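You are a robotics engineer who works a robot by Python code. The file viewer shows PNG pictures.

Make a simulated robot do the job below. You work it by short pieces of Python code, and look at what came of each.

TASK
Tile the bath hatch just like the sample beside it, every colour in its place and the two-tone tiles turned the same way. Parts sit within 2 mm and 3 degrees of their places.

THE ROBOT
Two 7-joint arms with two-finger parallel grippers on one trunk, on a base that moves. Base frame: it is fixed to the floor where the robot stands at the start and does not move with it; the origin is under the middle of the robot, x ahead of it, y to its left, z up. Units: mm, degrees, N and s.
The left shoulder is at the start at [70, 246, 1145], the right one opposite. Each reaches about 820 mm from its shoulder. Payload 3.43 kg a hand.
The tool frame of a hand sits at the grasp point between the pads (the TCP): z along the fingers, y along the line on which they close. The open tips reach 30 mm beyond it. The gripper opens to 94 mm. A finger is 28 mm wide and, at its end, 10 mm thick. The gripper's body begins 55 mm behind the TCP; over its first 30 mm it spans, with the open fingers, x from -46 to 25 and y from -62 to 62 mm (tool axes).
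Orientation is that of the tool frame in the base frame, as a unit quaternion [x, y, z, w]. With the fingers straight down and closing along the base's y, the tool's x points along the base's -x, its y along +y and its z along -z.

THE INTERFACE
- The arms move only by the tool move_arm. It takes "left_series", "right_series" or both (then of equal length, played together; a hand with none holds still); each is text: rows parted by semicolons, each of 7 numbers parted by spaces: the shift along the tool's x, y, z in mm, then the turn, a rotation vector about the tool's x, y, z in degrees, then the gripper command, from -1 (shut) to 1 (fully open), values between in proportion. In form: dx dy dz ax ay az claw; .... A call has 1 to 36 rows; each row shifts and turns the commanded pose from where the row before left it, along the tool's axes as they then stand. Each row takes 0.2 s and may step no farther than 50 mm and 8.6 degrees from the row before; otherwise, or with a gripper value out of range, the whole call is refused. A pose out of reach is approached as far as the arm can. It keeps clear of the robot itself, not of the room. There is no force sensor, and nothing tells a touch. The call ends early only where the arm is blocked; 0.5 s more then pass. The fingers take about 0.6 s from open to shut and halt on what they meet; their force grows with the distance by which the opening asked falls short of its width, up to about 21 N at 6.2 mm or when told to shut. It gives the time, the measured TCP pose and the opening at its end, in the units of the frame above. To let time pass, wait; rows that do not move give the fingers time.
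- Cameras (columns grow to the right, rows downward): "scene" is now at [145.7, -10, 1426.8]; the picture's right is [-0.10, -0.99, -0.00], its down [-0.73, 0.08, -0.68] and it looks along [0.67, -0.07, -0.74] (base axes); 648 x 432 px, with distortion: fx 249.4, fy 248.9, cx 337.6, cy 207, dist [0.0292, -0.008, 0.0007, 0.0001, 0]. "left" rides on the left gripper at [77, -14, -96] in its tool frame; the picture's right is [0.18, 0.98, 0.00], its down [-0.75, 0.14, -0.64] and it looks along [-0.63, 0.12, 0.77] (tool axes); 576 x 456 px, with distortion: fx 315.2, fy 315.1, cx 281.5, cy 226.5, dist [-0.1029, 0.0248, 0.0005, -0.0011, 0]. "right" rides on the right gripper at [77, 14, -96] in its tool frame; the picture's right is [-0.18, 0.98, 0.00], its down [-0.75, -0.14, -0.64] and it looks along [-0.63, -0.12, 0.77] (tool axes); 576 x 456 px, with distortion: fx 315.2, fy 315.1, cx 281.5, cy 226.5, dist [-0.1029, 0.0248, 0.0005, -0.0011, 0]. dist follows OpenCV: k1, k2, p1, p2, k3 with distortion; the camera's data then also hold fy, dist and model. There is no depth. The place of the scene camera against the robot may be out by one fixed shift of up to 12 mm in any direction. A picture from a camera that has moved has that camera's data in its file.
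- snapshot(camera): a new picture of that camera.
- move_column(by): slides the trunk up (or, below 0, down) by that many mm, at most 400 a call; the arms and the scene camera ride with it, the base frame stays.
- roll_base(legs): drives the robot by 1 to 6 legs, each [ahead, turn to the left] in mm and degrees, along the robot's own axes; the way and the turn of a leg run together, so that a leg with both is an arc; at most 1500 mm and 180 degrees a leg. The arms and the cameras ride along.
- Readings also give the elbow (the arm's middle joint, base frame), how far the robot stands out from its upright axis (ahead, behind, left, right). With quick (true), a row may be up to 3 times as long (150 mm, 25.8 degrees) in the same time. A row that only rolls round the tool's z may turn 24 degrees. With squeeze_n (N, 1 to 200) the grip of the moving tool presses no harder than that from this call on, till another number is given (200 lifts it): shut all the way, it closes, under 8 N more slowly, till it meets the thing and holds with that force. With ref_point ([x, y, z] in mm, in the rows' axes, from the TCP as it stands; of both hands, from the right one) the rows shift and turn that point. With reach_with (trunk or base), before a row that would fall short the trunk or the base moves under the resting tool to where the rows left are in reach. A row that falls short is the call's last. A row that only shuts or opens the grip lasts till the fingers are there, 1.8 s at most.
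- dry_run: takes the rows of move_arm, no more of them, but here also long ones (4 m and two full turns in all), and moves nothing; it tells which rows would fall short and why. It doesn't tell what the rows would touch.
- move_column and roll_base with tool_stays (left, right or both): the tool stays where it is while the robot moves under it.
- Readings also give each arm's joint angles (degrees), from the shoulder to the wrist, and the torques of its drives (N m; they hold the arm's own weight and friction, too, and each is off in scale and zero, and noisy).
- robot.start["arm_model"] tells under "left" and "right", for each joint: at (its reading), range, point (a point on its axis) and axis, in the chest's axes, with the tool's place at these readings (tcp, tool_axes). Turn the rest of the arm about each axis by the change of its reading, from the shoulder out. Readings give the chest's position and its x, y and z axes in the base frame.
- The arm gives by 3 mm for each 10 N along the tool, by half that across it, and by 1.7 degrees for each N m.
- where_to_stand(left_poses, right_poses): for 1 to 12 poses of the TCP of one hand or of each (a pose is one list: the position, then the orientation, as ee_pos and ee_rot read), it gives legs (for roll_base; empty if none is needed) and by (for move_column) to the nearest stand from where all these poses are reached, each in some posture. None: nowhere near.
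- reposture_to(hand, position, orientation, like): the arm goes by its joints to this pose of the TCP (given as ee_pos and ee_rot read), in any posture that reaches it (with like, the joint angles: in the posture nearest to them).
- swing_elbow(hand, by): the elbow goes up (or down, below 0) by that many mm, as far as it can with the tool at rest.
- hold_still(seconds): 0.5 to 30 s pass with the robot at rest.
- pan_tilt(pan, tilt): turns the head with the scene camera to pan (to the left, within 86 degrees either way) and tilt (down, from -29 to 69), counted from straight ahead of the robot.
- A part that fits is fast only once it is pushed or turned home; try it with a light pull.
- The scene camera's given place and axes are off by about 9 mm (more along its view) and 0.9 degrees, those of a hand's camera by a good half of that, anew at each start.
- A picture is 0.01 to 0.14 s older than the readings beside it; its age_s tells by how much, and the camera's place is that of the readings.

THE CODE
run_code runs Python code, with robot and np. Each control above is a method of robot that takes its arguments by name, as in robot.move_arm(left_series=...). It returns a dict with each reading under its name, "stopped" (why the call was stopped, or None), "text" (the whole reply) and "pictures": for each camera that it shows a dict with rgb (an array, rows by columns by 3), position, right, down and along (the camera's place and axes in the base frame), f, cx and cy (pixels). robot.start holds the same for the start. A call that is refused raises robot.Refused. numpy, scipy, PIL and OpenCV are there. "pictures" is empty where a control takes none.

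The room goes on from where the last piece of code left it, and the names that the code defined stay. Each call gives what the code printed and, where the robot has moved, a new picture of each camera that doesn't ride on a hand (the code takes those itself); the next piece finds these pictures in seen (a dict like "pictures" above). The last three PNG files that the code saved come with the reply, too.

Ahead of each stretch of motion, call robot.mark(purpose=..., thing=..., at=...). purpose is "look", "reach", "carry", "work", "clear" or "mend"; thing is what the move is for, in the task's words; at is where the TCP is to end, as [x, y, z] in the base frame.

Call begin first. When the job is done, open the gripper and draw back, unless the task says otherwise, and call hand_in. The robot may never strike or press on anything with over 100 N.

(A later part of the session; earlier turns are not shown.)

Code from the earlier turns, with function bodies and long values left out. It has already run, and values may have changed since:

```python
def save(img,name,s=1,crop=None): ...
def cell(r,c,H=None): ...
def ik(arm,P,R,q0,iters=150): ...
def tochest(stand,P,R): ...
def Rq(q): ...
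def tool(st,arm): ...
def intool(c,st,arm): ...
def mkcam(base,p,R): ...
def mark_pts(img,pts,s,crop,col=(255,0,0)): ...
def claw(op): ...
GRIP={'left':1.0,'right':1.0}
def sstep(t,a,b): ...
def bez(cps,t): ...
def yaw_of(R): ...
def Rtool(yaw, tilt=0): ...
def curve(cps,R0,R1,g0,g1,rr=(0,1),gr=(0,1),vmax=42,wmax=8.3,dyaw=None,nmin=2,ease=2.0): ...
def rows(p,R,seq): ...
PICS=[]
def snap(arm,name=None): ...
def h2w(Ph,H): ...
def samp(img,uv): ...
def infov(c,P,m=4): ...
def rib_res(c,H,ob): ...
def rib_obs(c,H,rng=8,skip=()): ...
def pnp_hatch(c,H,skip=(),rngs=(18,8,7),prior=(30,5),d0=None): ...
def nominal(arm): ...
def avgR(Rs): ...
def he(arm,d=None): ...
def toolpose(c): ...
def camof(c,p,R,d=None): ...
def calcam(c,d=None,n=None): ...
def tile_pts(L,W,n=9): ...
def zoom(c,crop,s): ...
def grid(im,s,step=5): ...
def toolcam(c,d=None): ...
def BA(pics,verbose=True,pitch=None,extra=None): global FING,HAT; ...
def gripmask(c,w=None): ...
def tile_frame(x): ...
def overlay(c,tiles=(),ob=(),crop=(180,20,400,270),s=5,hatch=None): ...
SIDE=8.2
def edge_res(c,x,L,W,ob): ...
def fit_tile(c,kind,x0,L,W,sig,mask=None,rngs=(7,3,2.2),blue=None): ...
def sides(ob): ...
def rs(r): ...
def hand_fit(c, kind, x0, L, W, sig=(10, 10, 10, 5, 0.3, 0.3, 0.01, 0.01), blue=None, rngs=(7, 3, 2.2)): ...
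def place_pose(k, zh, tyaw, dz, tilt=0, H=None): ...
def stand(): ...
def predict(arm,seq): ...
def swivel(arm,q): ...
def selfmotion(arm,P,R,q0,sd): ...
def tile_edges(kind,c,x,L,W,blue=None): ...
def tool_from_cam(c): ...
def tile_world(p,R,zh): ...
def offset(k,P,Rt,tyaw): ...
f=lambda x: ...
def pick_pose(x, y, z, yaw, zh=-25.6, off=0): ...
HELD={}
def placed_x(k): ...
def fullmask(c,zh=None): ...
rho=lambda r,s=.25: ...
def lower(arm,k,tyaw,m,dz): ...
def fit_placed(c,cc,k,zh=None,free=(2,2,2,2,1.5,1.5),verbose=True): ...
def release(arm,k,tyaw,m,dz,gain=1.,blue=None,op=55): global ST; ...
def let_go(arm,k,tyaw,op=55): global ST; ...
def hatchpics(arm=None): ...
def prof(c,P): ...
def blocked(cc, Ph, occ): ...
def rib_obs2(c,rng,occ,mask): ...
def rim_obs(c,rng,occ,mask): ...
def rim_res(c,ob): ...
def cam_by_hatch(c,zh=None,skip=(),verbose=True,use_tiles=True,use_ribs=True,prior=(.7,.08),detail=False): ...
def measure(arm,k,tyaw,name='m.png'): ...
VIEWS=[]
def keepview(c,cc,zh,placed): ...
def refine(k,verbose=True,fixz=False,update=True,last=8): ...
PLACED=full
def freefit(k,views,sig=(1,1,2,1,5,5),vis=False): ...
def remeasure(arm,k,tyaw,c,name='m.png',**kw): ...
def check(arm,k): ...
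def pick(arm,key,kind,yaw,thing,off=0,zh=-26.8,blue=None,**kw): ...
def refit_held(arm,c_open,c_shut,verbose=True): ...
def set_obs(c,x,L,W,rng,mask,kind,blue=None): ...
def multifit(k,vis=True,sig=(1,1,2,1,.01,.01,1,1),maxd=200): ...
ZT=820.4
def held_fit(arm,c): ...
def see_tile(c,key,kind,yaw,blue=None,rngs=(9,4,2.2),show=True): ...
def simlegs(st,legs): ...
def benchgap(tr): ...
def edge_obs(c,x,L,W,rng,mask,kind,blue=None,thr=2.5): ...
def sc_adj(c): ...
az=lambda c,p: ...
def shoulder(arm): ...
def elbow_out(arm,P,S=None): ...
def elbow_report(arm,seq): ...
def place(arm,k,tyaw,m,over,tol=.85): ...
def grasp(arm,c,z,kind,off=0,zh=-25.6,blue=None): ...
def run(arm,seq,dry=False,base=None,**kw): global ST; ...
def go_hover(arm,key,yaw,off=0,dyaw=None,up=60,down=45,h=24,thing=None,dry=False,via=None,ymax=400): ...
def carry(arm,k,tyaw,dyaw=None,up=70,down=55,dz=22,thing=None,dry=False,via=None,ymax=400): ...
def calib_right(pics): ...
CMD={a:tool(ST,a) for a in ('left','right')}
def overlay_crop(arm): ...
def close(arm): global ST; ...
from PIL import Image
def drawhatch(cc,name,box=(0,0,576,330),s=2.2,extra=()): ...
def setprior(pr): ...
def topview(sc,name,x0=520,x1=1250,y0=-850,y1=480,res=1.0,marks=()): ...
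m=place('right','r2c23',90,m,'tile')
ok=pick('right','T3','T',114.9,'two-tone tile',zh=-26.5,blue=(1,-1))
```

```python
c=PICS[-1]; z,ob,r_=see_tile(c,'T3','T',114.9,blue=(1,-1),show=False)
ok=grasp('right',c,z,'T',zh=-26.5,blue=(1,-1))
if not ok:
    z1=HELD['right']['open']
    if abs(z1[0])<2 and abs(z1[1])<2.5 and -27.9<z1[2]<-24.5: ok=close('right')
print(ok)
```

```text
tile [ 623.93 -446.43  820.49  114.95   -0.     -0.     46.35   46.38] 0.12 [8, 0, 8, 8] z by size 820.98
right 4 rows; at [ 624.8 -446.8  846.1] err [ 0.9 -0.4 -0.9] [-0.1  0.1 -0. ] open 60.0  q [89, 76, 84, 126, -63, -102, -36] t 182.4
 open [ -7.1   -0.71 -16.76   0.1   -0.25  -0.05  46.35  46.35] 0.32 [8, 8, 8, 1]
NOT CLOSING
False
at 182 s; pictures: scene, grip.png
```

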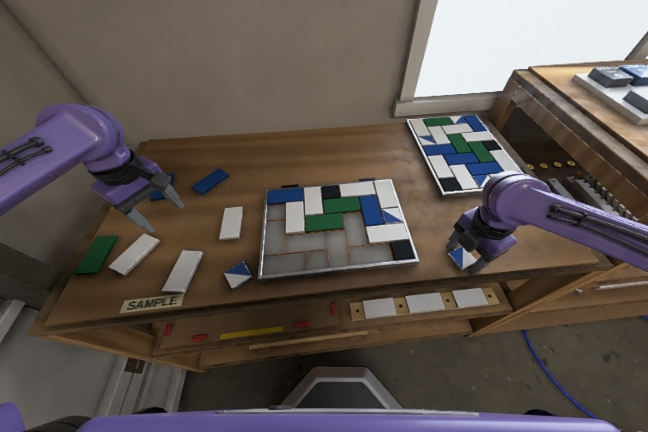

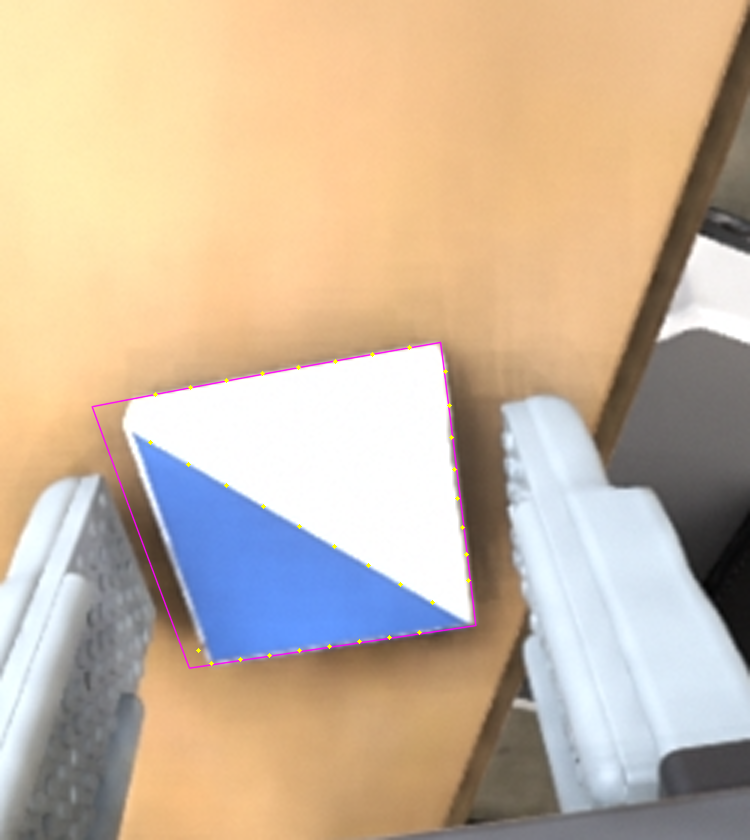

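```python
_edge_obs=edge_obs
DROPNEAR=[False]
def edge_obs(c,x,L,W,rng,mask,kind,blue=None,thr=2.5):
    o=_edge_obs(c,x,L,W,rng,mask,kind,blue,thr)
    if DROPNEAR[0]: o=[b for b in o if not (b[1][0]<-.9)]
    return o
DROPNEAR[0]=True
c1=PICS[-1]
z1,ob,r_,ch=hand_fit(c1,'T',[0,0,-26,0,0,0],46.35,46.35,sig=(10,10,3,5,.15,.15,.01,.01),blue=(1,-1),rngs=(3,2,2)); print(z1.round(2),rs(r_),sides(ob), 'by bench',ZT-toolpose(c1)[0][2])
save(overlay(ch,[z1],ob,(170,60,420,290),4),'grip.png')
```

```text
[  0.05  -0.42 -25.57  -0.16  -0.19  -0.1   46.35  46.35] 0.3 [8, 0, 8, 8] by bench -25.913911653620403
at 182 s; pictures: grip.png
```

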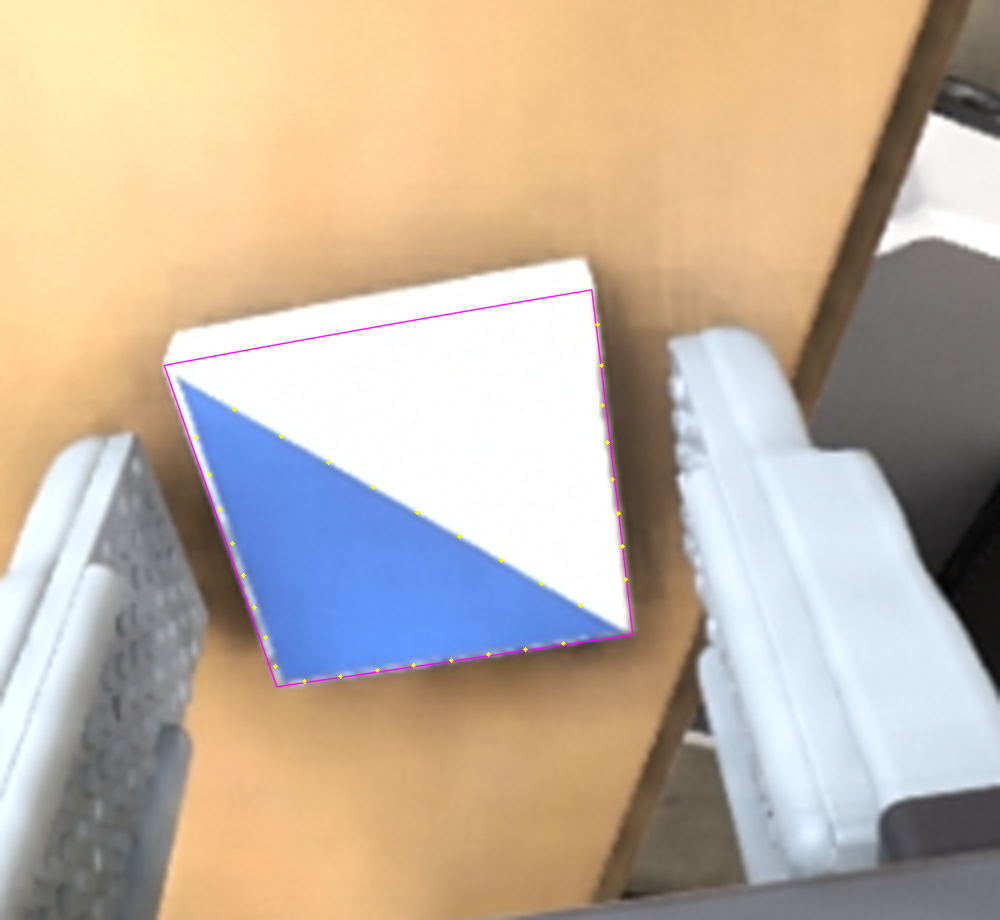

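```python
_tile_edges=tile_edges
BOTTOM=[True]
def tile_edges(kind,c,x,L,W,blue=None):
    E=_tile_edges(kind,c,x,L,W,blue)
    if BOTTOM[0] and kind=='T':
        p,R=tile_frame(x); cam=R.T@(np.array(c['position'])-p); out=[]
        for fr,off,n,ch,mode in E:
            if ch=='W' and (cam-fr*[L/2,W/2,1])@n/cam[2]>.15: off=np.array([0,0,-SIDE])
            out.append((fr,off,n,ch,mode))
        return out
    return E
DROPNEAR[0]=False
z1,ob,r_,ch=hand_fit(c1,'T',z1[:6],46.35,46.35,sig=(10,10,3,5,.15,.15,.01,.01),blue=(1,-1),rngs=(3,2,2)); print(z1.round(2),rs(r_),sides(ob))
HELD['right']['open']=z1
print(close('right'))
```

```text
[ -0.32  -0.38 -25.22   0.06  -0.4   -0.13  46.35  46.35] 0.23 [8, 8, 8, 8]
 depth open -25.08 by bench -25.89 -> held [ -0.43   0.21 -24.68   0.06  -0.    -0.    46.4   46.38] 0.16 [8, 8, 1, 0]
 opening 45.8
True
at 183 s; pictures: scene, grip.png
```

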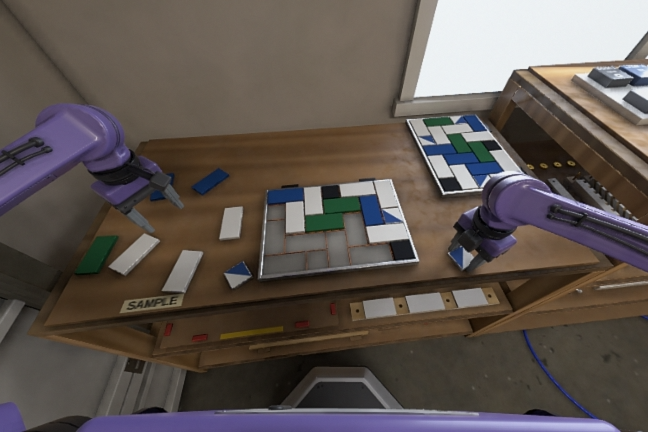

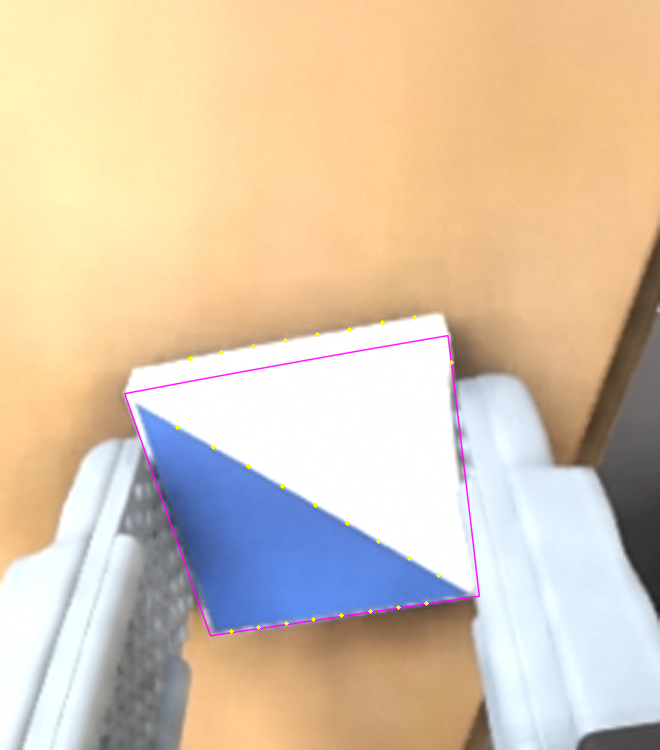

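```python
h=HELD['right']; z2,ob,r_,ch=hand_fit(PICS[-1],'T',[-.2,.15,-25.0,0,0,0],46.35,46.35,sig=(10,.1,.02,.2,.02,.01,.04,.1),blue=(1,-1),rngs=(2,2)); print(z2.round(2),rs(r_)); h['z']=z2
m=carry('right','r4c2',90,thing='two-tone tile')
```

```text
[ -0.26   0.17 -24.99   0.07  -0.    -0.    46.41  46.39] 0.28
 worst elbow [ 581. -440. 1071.] wrist distance 332..443
right 12 rows; at [ 629.5 -105.4  873.6] err [-0.3  2.   1.5] [ 0.1 -0.1 -0. ] open 45.8  q [98, 11, 81, 102, -55, -97, 22] t 186.0
 in hand moved [-0.05  0.    0.    0.06] 0.1 [8, 8, 1, 0] 
 hatch fit [ 0.88  0.11 -0.16  0.17  0.1   0.07] ribs 41/0.24 rim 7/1.19 tiles 31/0.79
 OFFSET [-0.43  0.94 22.52  0.04] lean [-0.14 -0.06] tips 17.52
at 186 s; pictures: scene, m.png
```

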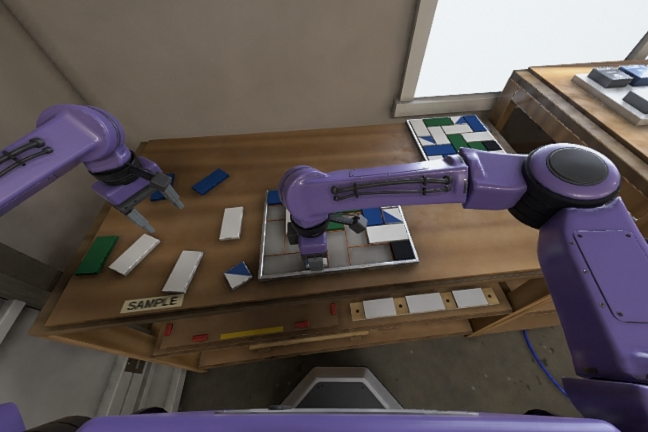

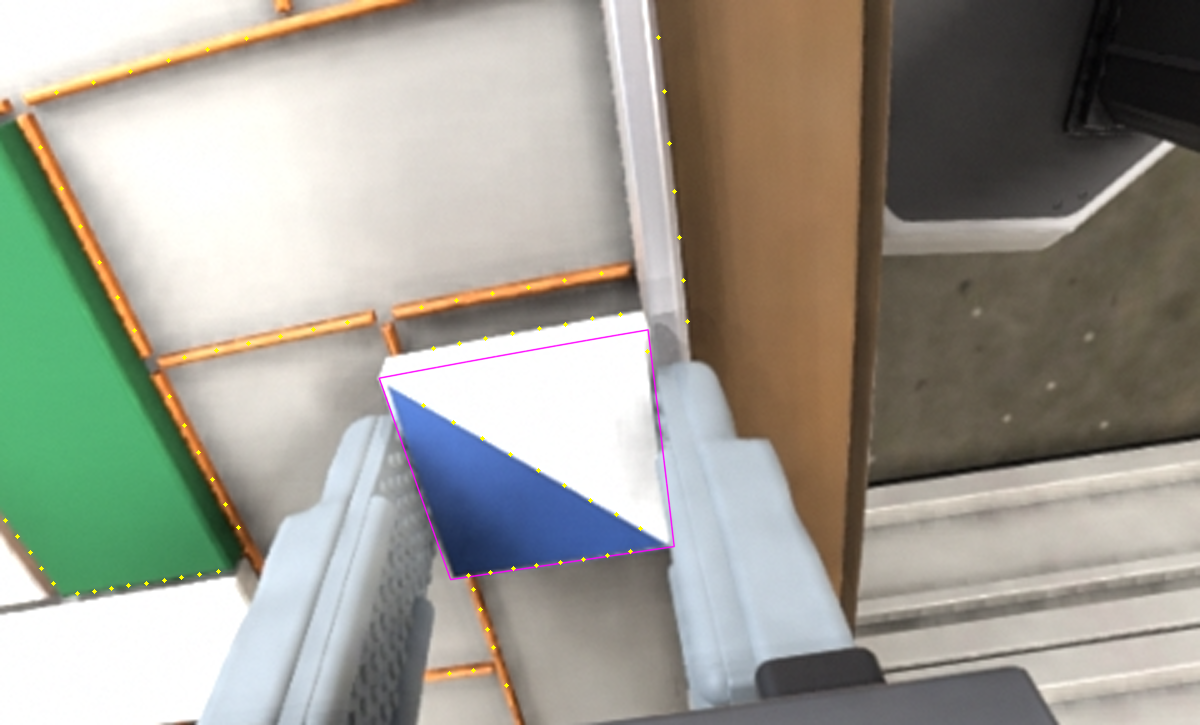

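```python
cc=cam_by_hatch(m['c'],m['z'],detail=True)
ro=rim_obs(cc,2.3,set(PLACED),fullmask(m['c'],m['z'])); print(np.round(rim_res(cc,ro),2))
cc2=cam_by_hatch(m['c'],m['z'],use_tiles=False); p,R=tool_from_cam(cc2); print(offset('r4c2',*tile_world(p,R,m['z']),90))
keepview(m['c'],cc2,m['z'],PLACED)
multifit('r2c23'); multifit('c5r12'); multifit('r3c56')
drawhatch(cc2,'h.png')
```

```text
hatch fit [ 0.88  0.11 -0.16  0.17  0.1   0.07] ribs 41/0.24 rim 7/1.19 tiles 31/0.79
    r1c34 [([-1.0, 0.0], 0.05)]
    r2c23 [([-1.0, 0.0], -1.23), ([0.0, -1.0], -0.62), ([1.0, 0.0], -0.21)]
[-0.76 -0.76 -0.8  -0.85 -0.87 -0.84 -0.76]
 hatch fit [ 0.53  0.08 -0.08  0.17  0.02 -0.  ] ribs 42/0.18 rim 7/1.45 tiles 0
[-0.54  0.91 22.61  0.04]
r2c23 [-0.4   0.08  8.2  -0.01] size [95.85 46.18] +- [0.12 0.18 0.31 0.19 0.01 0.01 0.34 0.24] 0.16
    released r2c23 [([0.0, -1.0], 0.05), ([0.0, 1.0], -0.02), ([1.0, 0.0], 0.22)]
    over r4c2 [([-1.0, 0.0], -0.02), ([0.0, -1.0], -0.01), ([1.0, 0.0], -0.19)]
c5r12 [-0.02  0.18  7.35  0.02] size [95.83 46.28] +- [0.71 0.12 0.69 0.21 0.01 0.01 0.94 0.32] 0.26
    released c5r12 [([0.0, -1.0], 0.01), ([0.0, 1.0], -0.0), ([1.0, 0.0], 0.13)]
    over r3c56 [([0.0, 1.0], 0.16), ([1.0, 0.0], -0.21)]
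r3c56 [-0.61 -0.5   7.62  0.14] size [96.55 46.47] +- [0.16 0.54 0.91 0.24 0.01 0.01 0.67 0.39] 0.27
    released r3c56 [([-1.0, 0.0], -0.05), ([0.0, -1.0], -0.02), ([0.0, 1.0], -0.07), ([1.0, 0.0], 0.01)]
at 186 s; pictures: h.png
```

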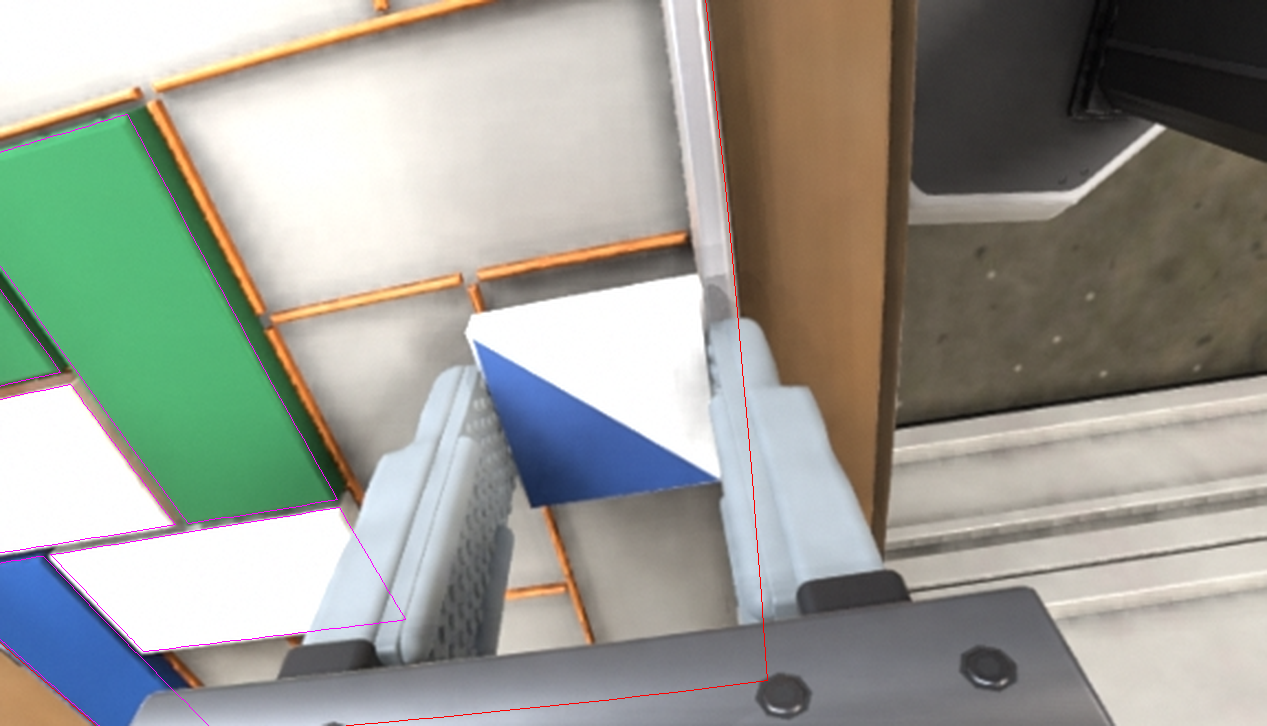

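```python
vs=[v for v in VIEWS if 'r2c23' in v['placed']]; print([v['c']['name'] for v in vs])
x=freefit('r2c23',vs,vis=False); x=freefit('r2c23',vs,vis=True)
vs=[v for v in VIEWS if v['c']['name'] in ('over r2c23','released r2c23','over r4c2')]
x=freefit('r1c34',vs,vis=False)
Image.fromarray(zoom(m['c'],(0,20,220,260),5)).save('z.png')
```

```text
['released r2c23', 'over r4c2']
r2c23 [-0.42  0.07  8.32 -0.04] tilt [0.18 0.09] +- [0.12 0.15 0.35 0.19 0.39 0.82] 0.15
r2c23 [-0.42  0.06  8.26 -0.04] tilt [0.07 0.  ] +- [0.11 0.1  0.19 0.16 0.24 0.32] 0.15
r1c34 [-0.18  0.32  7.34 -0.37] tilt [0.04 0.01] +- [0.72 0.74 1.16 0.72 1.08 2.53] 0.06
at 186 s; pictures: z.png
```

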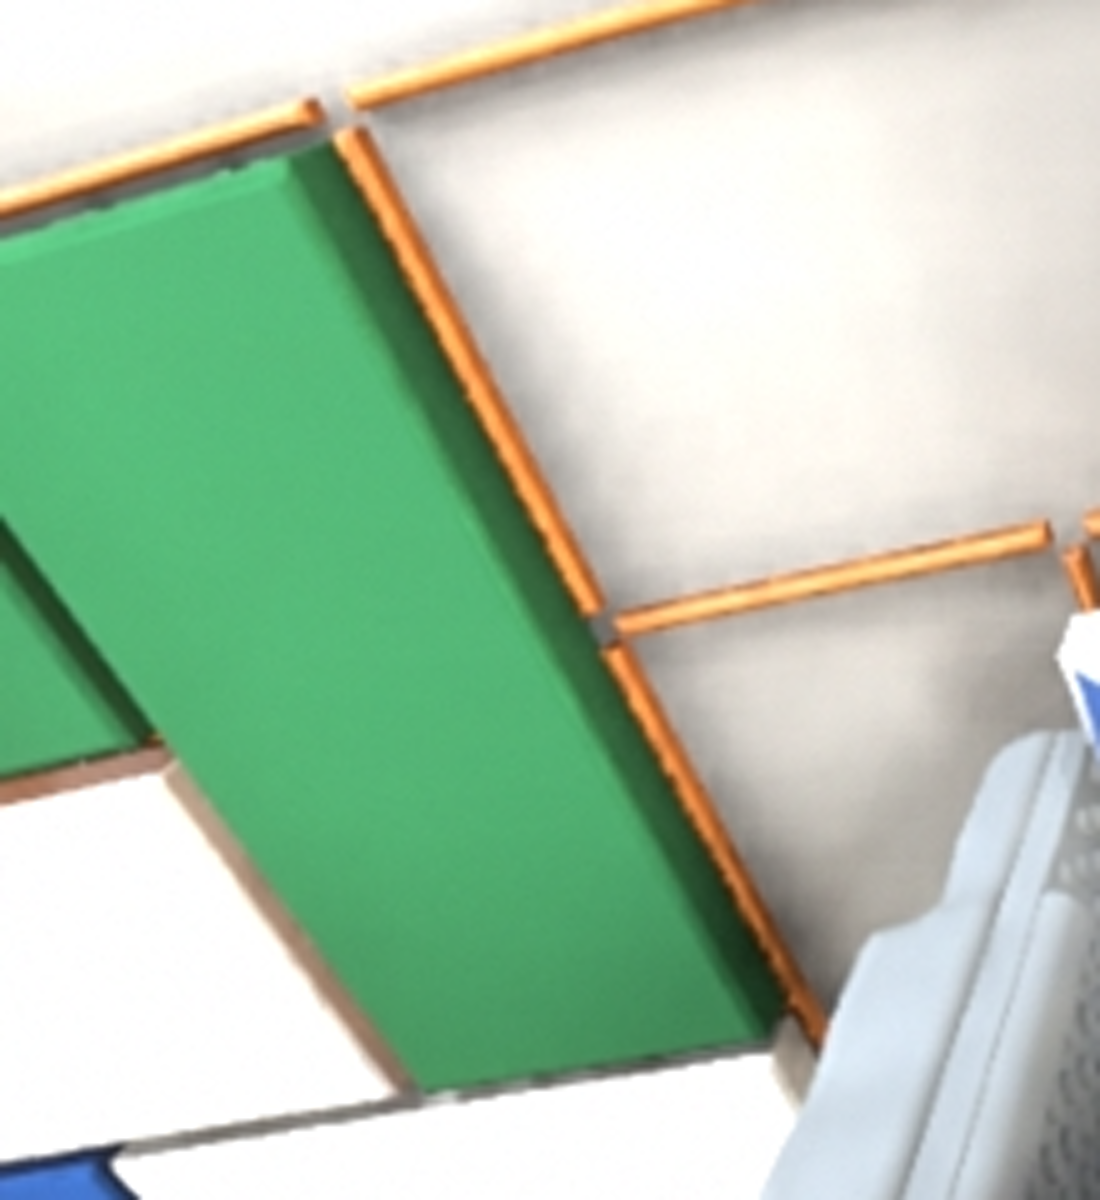

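```python
PLACED['r2c23']['e']=np.array([-0.42,0.06,8.2,-0.04])
m=remeasure('right','r4c2',90,m['c'])
m=place('right','r4c2',90,m,'rim')
```

```text
in hand moved [-0.05  0.    0.    0.06] 0.1 [8, 8, 1, 0] 
 hatch fit [ 0.59  0.09 -0.1   0.17  0.03  0.02] ribs 42/0.16 rim 7/1.41 tiles 31/0.14
 OFFSET [-0.52  0.92 22.59  0.04] lean [-0.05 -0.07] tips 17.58
right 4 rows; at [ 629.7 -108.2  860.9] err [-0.1 -0.8  0.2] [ 0.1 -0.1 -0. ] open 45.8  q [97, 11, 80, 101, -56, -97, 22] t 187.1
 in hand moved [0.01 0.05 0.   0.03] 0.1 [8, 8, 1, 0] 
 hatch fit [ 1.07  0.96 -0.5  -0.01  0.03 -0.1 ] ribs 31/0.23 rim 6/0.74 tiles 16/0.31
 OFFSET [ 0.76 -0.36 10.09  0.18] lean [0.03 0.1 ] tips 5.08
 hatch fit [ 1.06  0.95 -0.57  0.    0.02 -0.06] ribs 37/0.19 rim 6/0.89 tiles 13/0.20
 tips 4.83 opening 54.8
 placed r4c2 [0.6  0.37 6.88 0.5 ] tilt [-1.74  0.45] 0.2 [8, 8, 3, 8]
 refined r4c2 [0.34 0.28 7.35 0.02] views 1 res 0.43
at 188 s; pictures: scene, m.png, m2.png, rel.png
```

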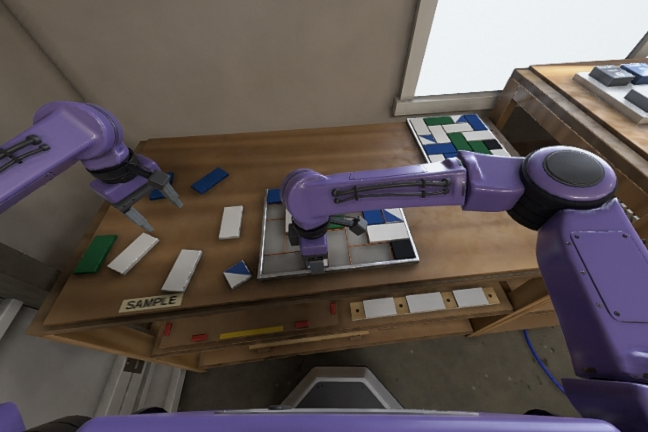

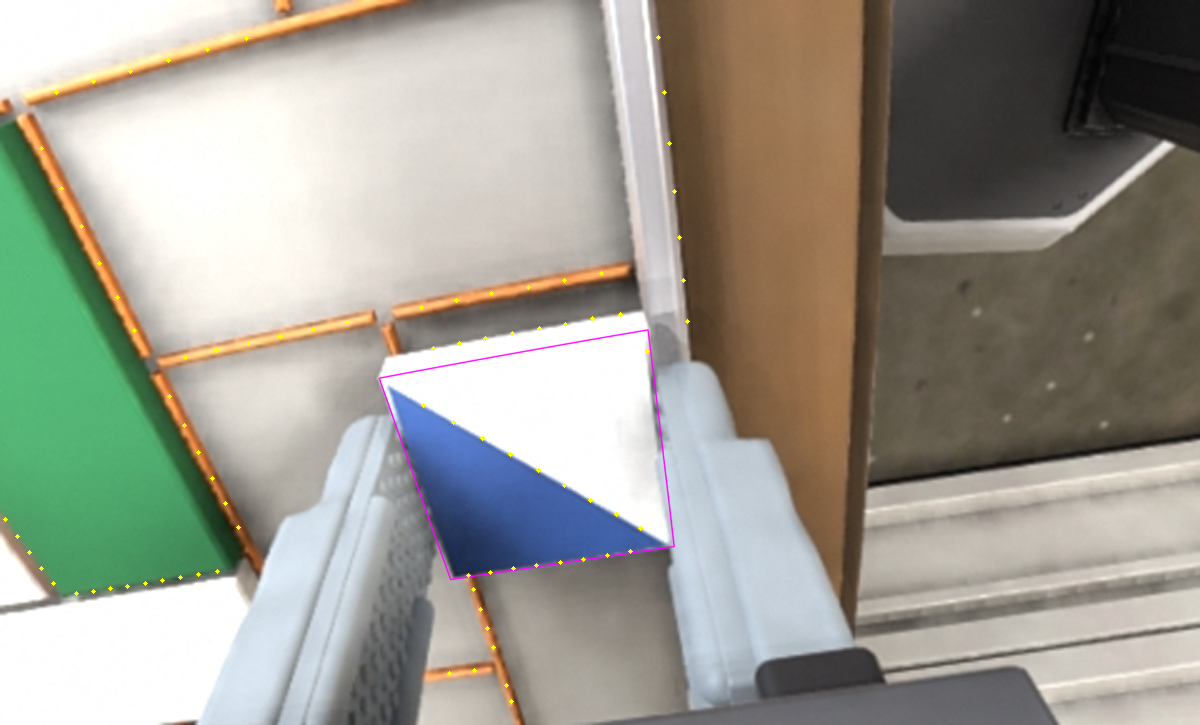

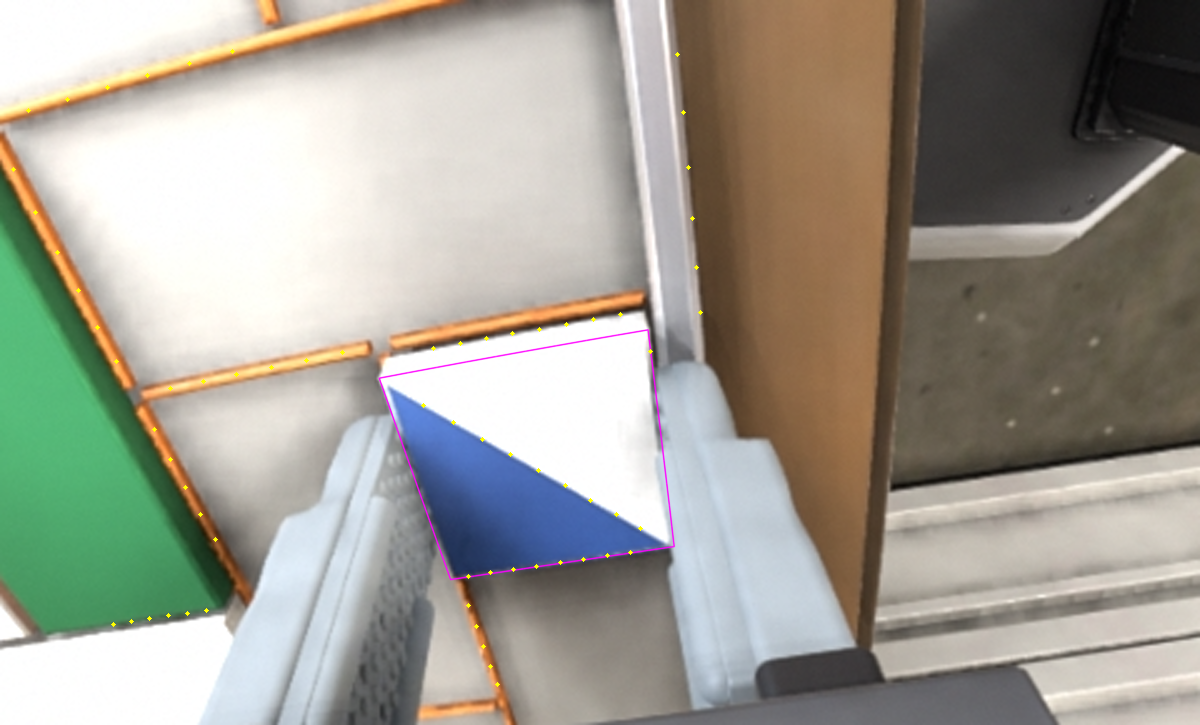

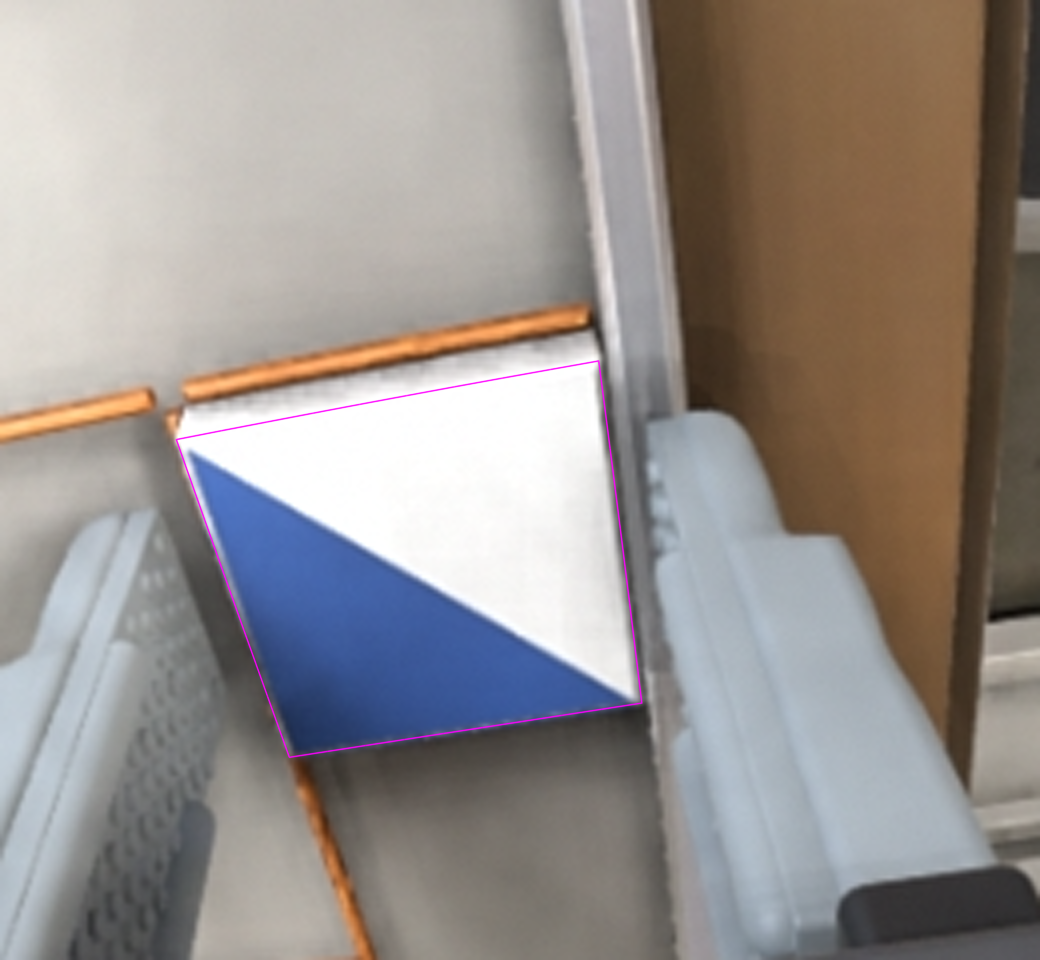

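```python
BOTTOM[0]=False; setprior((.7,.1))
p,R=CMD['right']; T=np.array([600.,-560,950])
seq=curve([p,p+[0,0,45],p+[0,0,85],T+[0,120,0],T],R,Rtool(94),GRIP['right'],claw(70),rr=(.2,.95),gr=(.3,.8))
t=run('right',seq,dry=True); elbow_report('right',seq); print(t)
if 'every row is in reach' in t:
    robot.mark(purpose='clear',thing='hatch',at=T.tolist()); r=run('right',seq)
for off in (-15,-20,-25):
    print(off); go_hover('left','B1',10.6,off=off,up=0,dry=True)
```

```text
worst elbow [ 580. -440. 1068.] wrist distance 321..443
every row is in reach
right 14 rows; at [ 598.2 -560.9  949.4] err [-1.8 -0.9 -0.6] [ 0.2 -0.2  0.2] open 69.8  q [111, 93, 80, 123, -41, -125, -23] t 191.1
-15
 worst elbow [ 414.  370. 1096.] wrist distance 427..607
9 every row is in reach
-20
 worst elbow [ 414.  370. 1096.] wrist distance 427..602
9 every row is in reach
-25
 worst elbow [ 414.  370. 1096.] wrist distance 427..597
9 every row is in reach
at 191 s; pictures: scene
```

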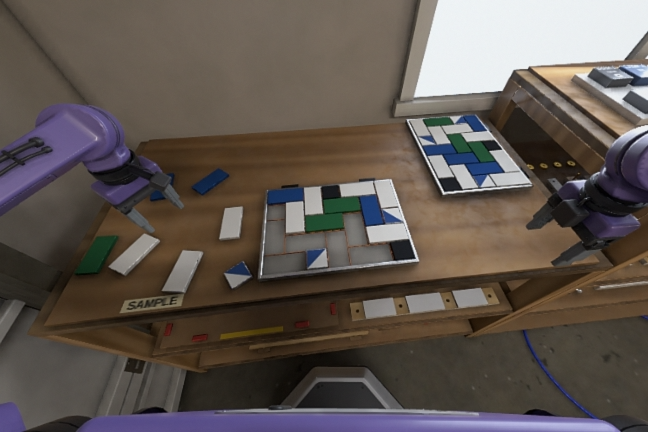

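```python
ok=pick('left','B1','B',10.6,'blue tile',off=-18,zh=-26.4,up=0); print(ok)
```

```text
worst elbow [ 414.  370. 1096.] wrist distance 427..604
left 9 rows; at [868.3 337.  870.3] err [-0.1 -0.7  0.3] [-0.1  0.1 -0. ] open 63.3  q [89, 49, 87, 42, -54, -106, 40] t 193.3
 tile [887.35 342.21 820.68  11.64  -0.     0.    95.85  46.16] 0.19 [9, 18, 19, 19] z by size 821.09
left 4 rows; at [870.1 339.1 847.2] err [0.4 0.5 0.1] [-0.2  0.1  0.1] open 60.0  q [87, 48, 86, 40, -55, -103, 39] t 194.5
 open [ 16.93  -0.55 -26.5   -0.08  -0.34  -0.04  95.8   46.15] 0.17 [6, 18, 19, 19]
 depth open -26.29 by bench -26.38 -> held [ 16.75  -0.14 -25.79   0.    -0.01  -0.    95.83  46.1 ] 0.29 [6, 18, 8, 2]
 opening 46.0
True
at 195 s; pictures: scene, hover.png, grip.png
```

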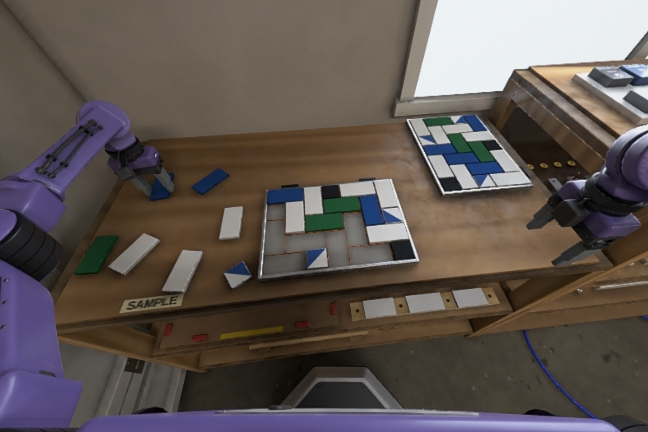

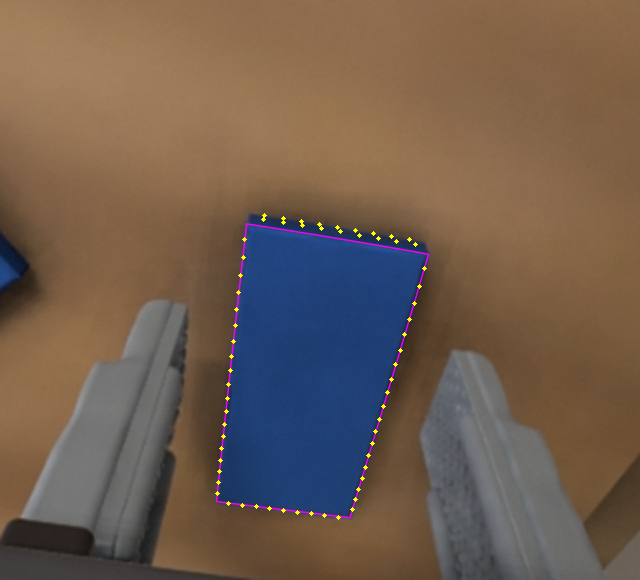

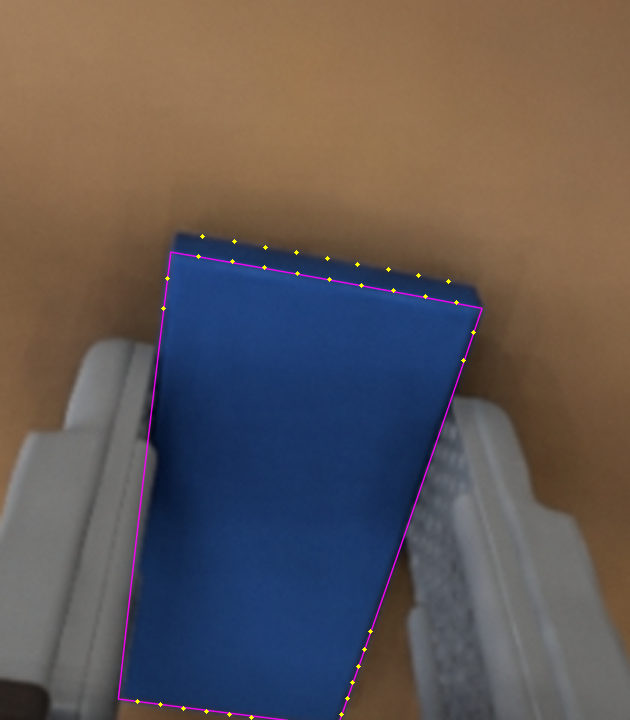

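```python
m=carry('left','c4r23',0,thing='blue tile')
```

```text
worst elbow [ 509.  315. 1082.] wrist distance 453..603
left 17 rows; at [ 695.6 -204.   871.8] err [ 0.9 -1.  -1.1] [ 0.1 -0.2  0.2] open 46.0  q [96, 12, 81, 90, -54, -99, 114] t 199.1
 in hand moved [ 0.18 -0.1  -0.    0.03] 0.15 [0, 18, 6, 2] 
 hatch fit [-0.05  0.77  0.08  0.02 -0.04 -0.01] ribs 60/0.16 rim 21/0.28 tiles 97/0.36
 OFFSET [ 0.9  -0.23 21.07  0.16] lean [0.24 0.07] tips 16.79
at 199 s; pictures: scene, m.png
```

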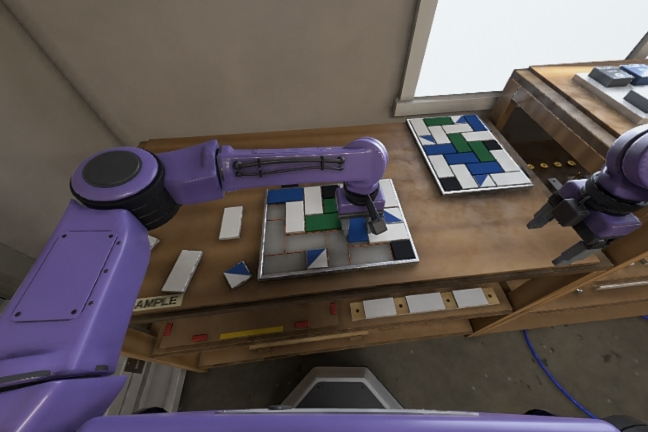

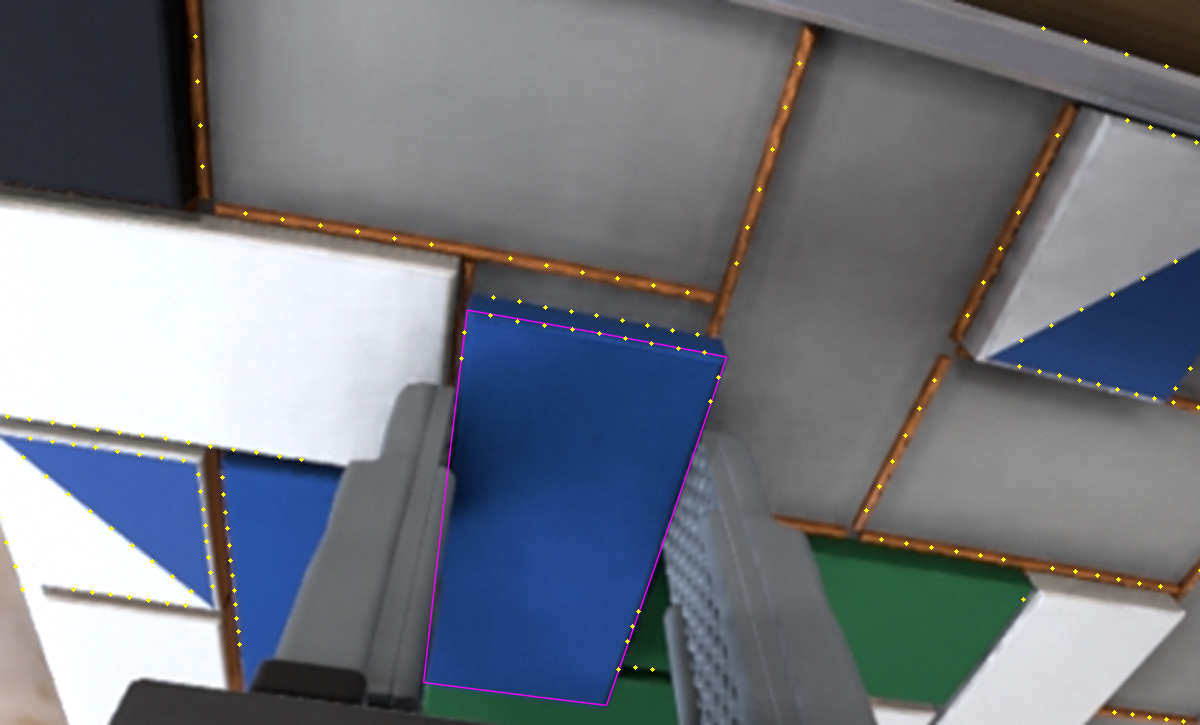

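```python
m=place('left','c4r23',0,m,'tile')
```

```text
left 3 rows; at [ 695.3 -203.   864.5] err [ 0.6 -0.   0.4] [ 0.2  0.2 -0.3] open 46.0  q [96, 12, 80, 90, -54, -98, 113] t 200.0
 in hand moved [ 0.14 -0.17 -0.    0.02] 0.15 [0, 18, 9, 2] 
 hatch fit [-0.83  0.06 -0.24  0.06 -0.08 -0.01] ribs 52/0.16 rim 17/0.22 tiles 82/0.38
 OFFSET [-0.1   0.   13.35 -0.31] lean [-0.26  0.12] tips 9.22
 hatch fit [-0.73  0.14 -0.5   0.06 -0.08 -0.06] ribs 58/0.20 rim 17/0.14 tiles 78/0.39
 tips 8.79 opening 55.4
 placed c4r23 [ 0.34 -0.46  7.56 -0.41] tilt [-0.47 -0.37] 0.13 [9, 9, 19, 8]
 refined c4r23 [ 0.63 -0.42  7.35 -0.26] views 1 res 0.21
at 201 s; pictures: scene, m2.png, rel.png
```

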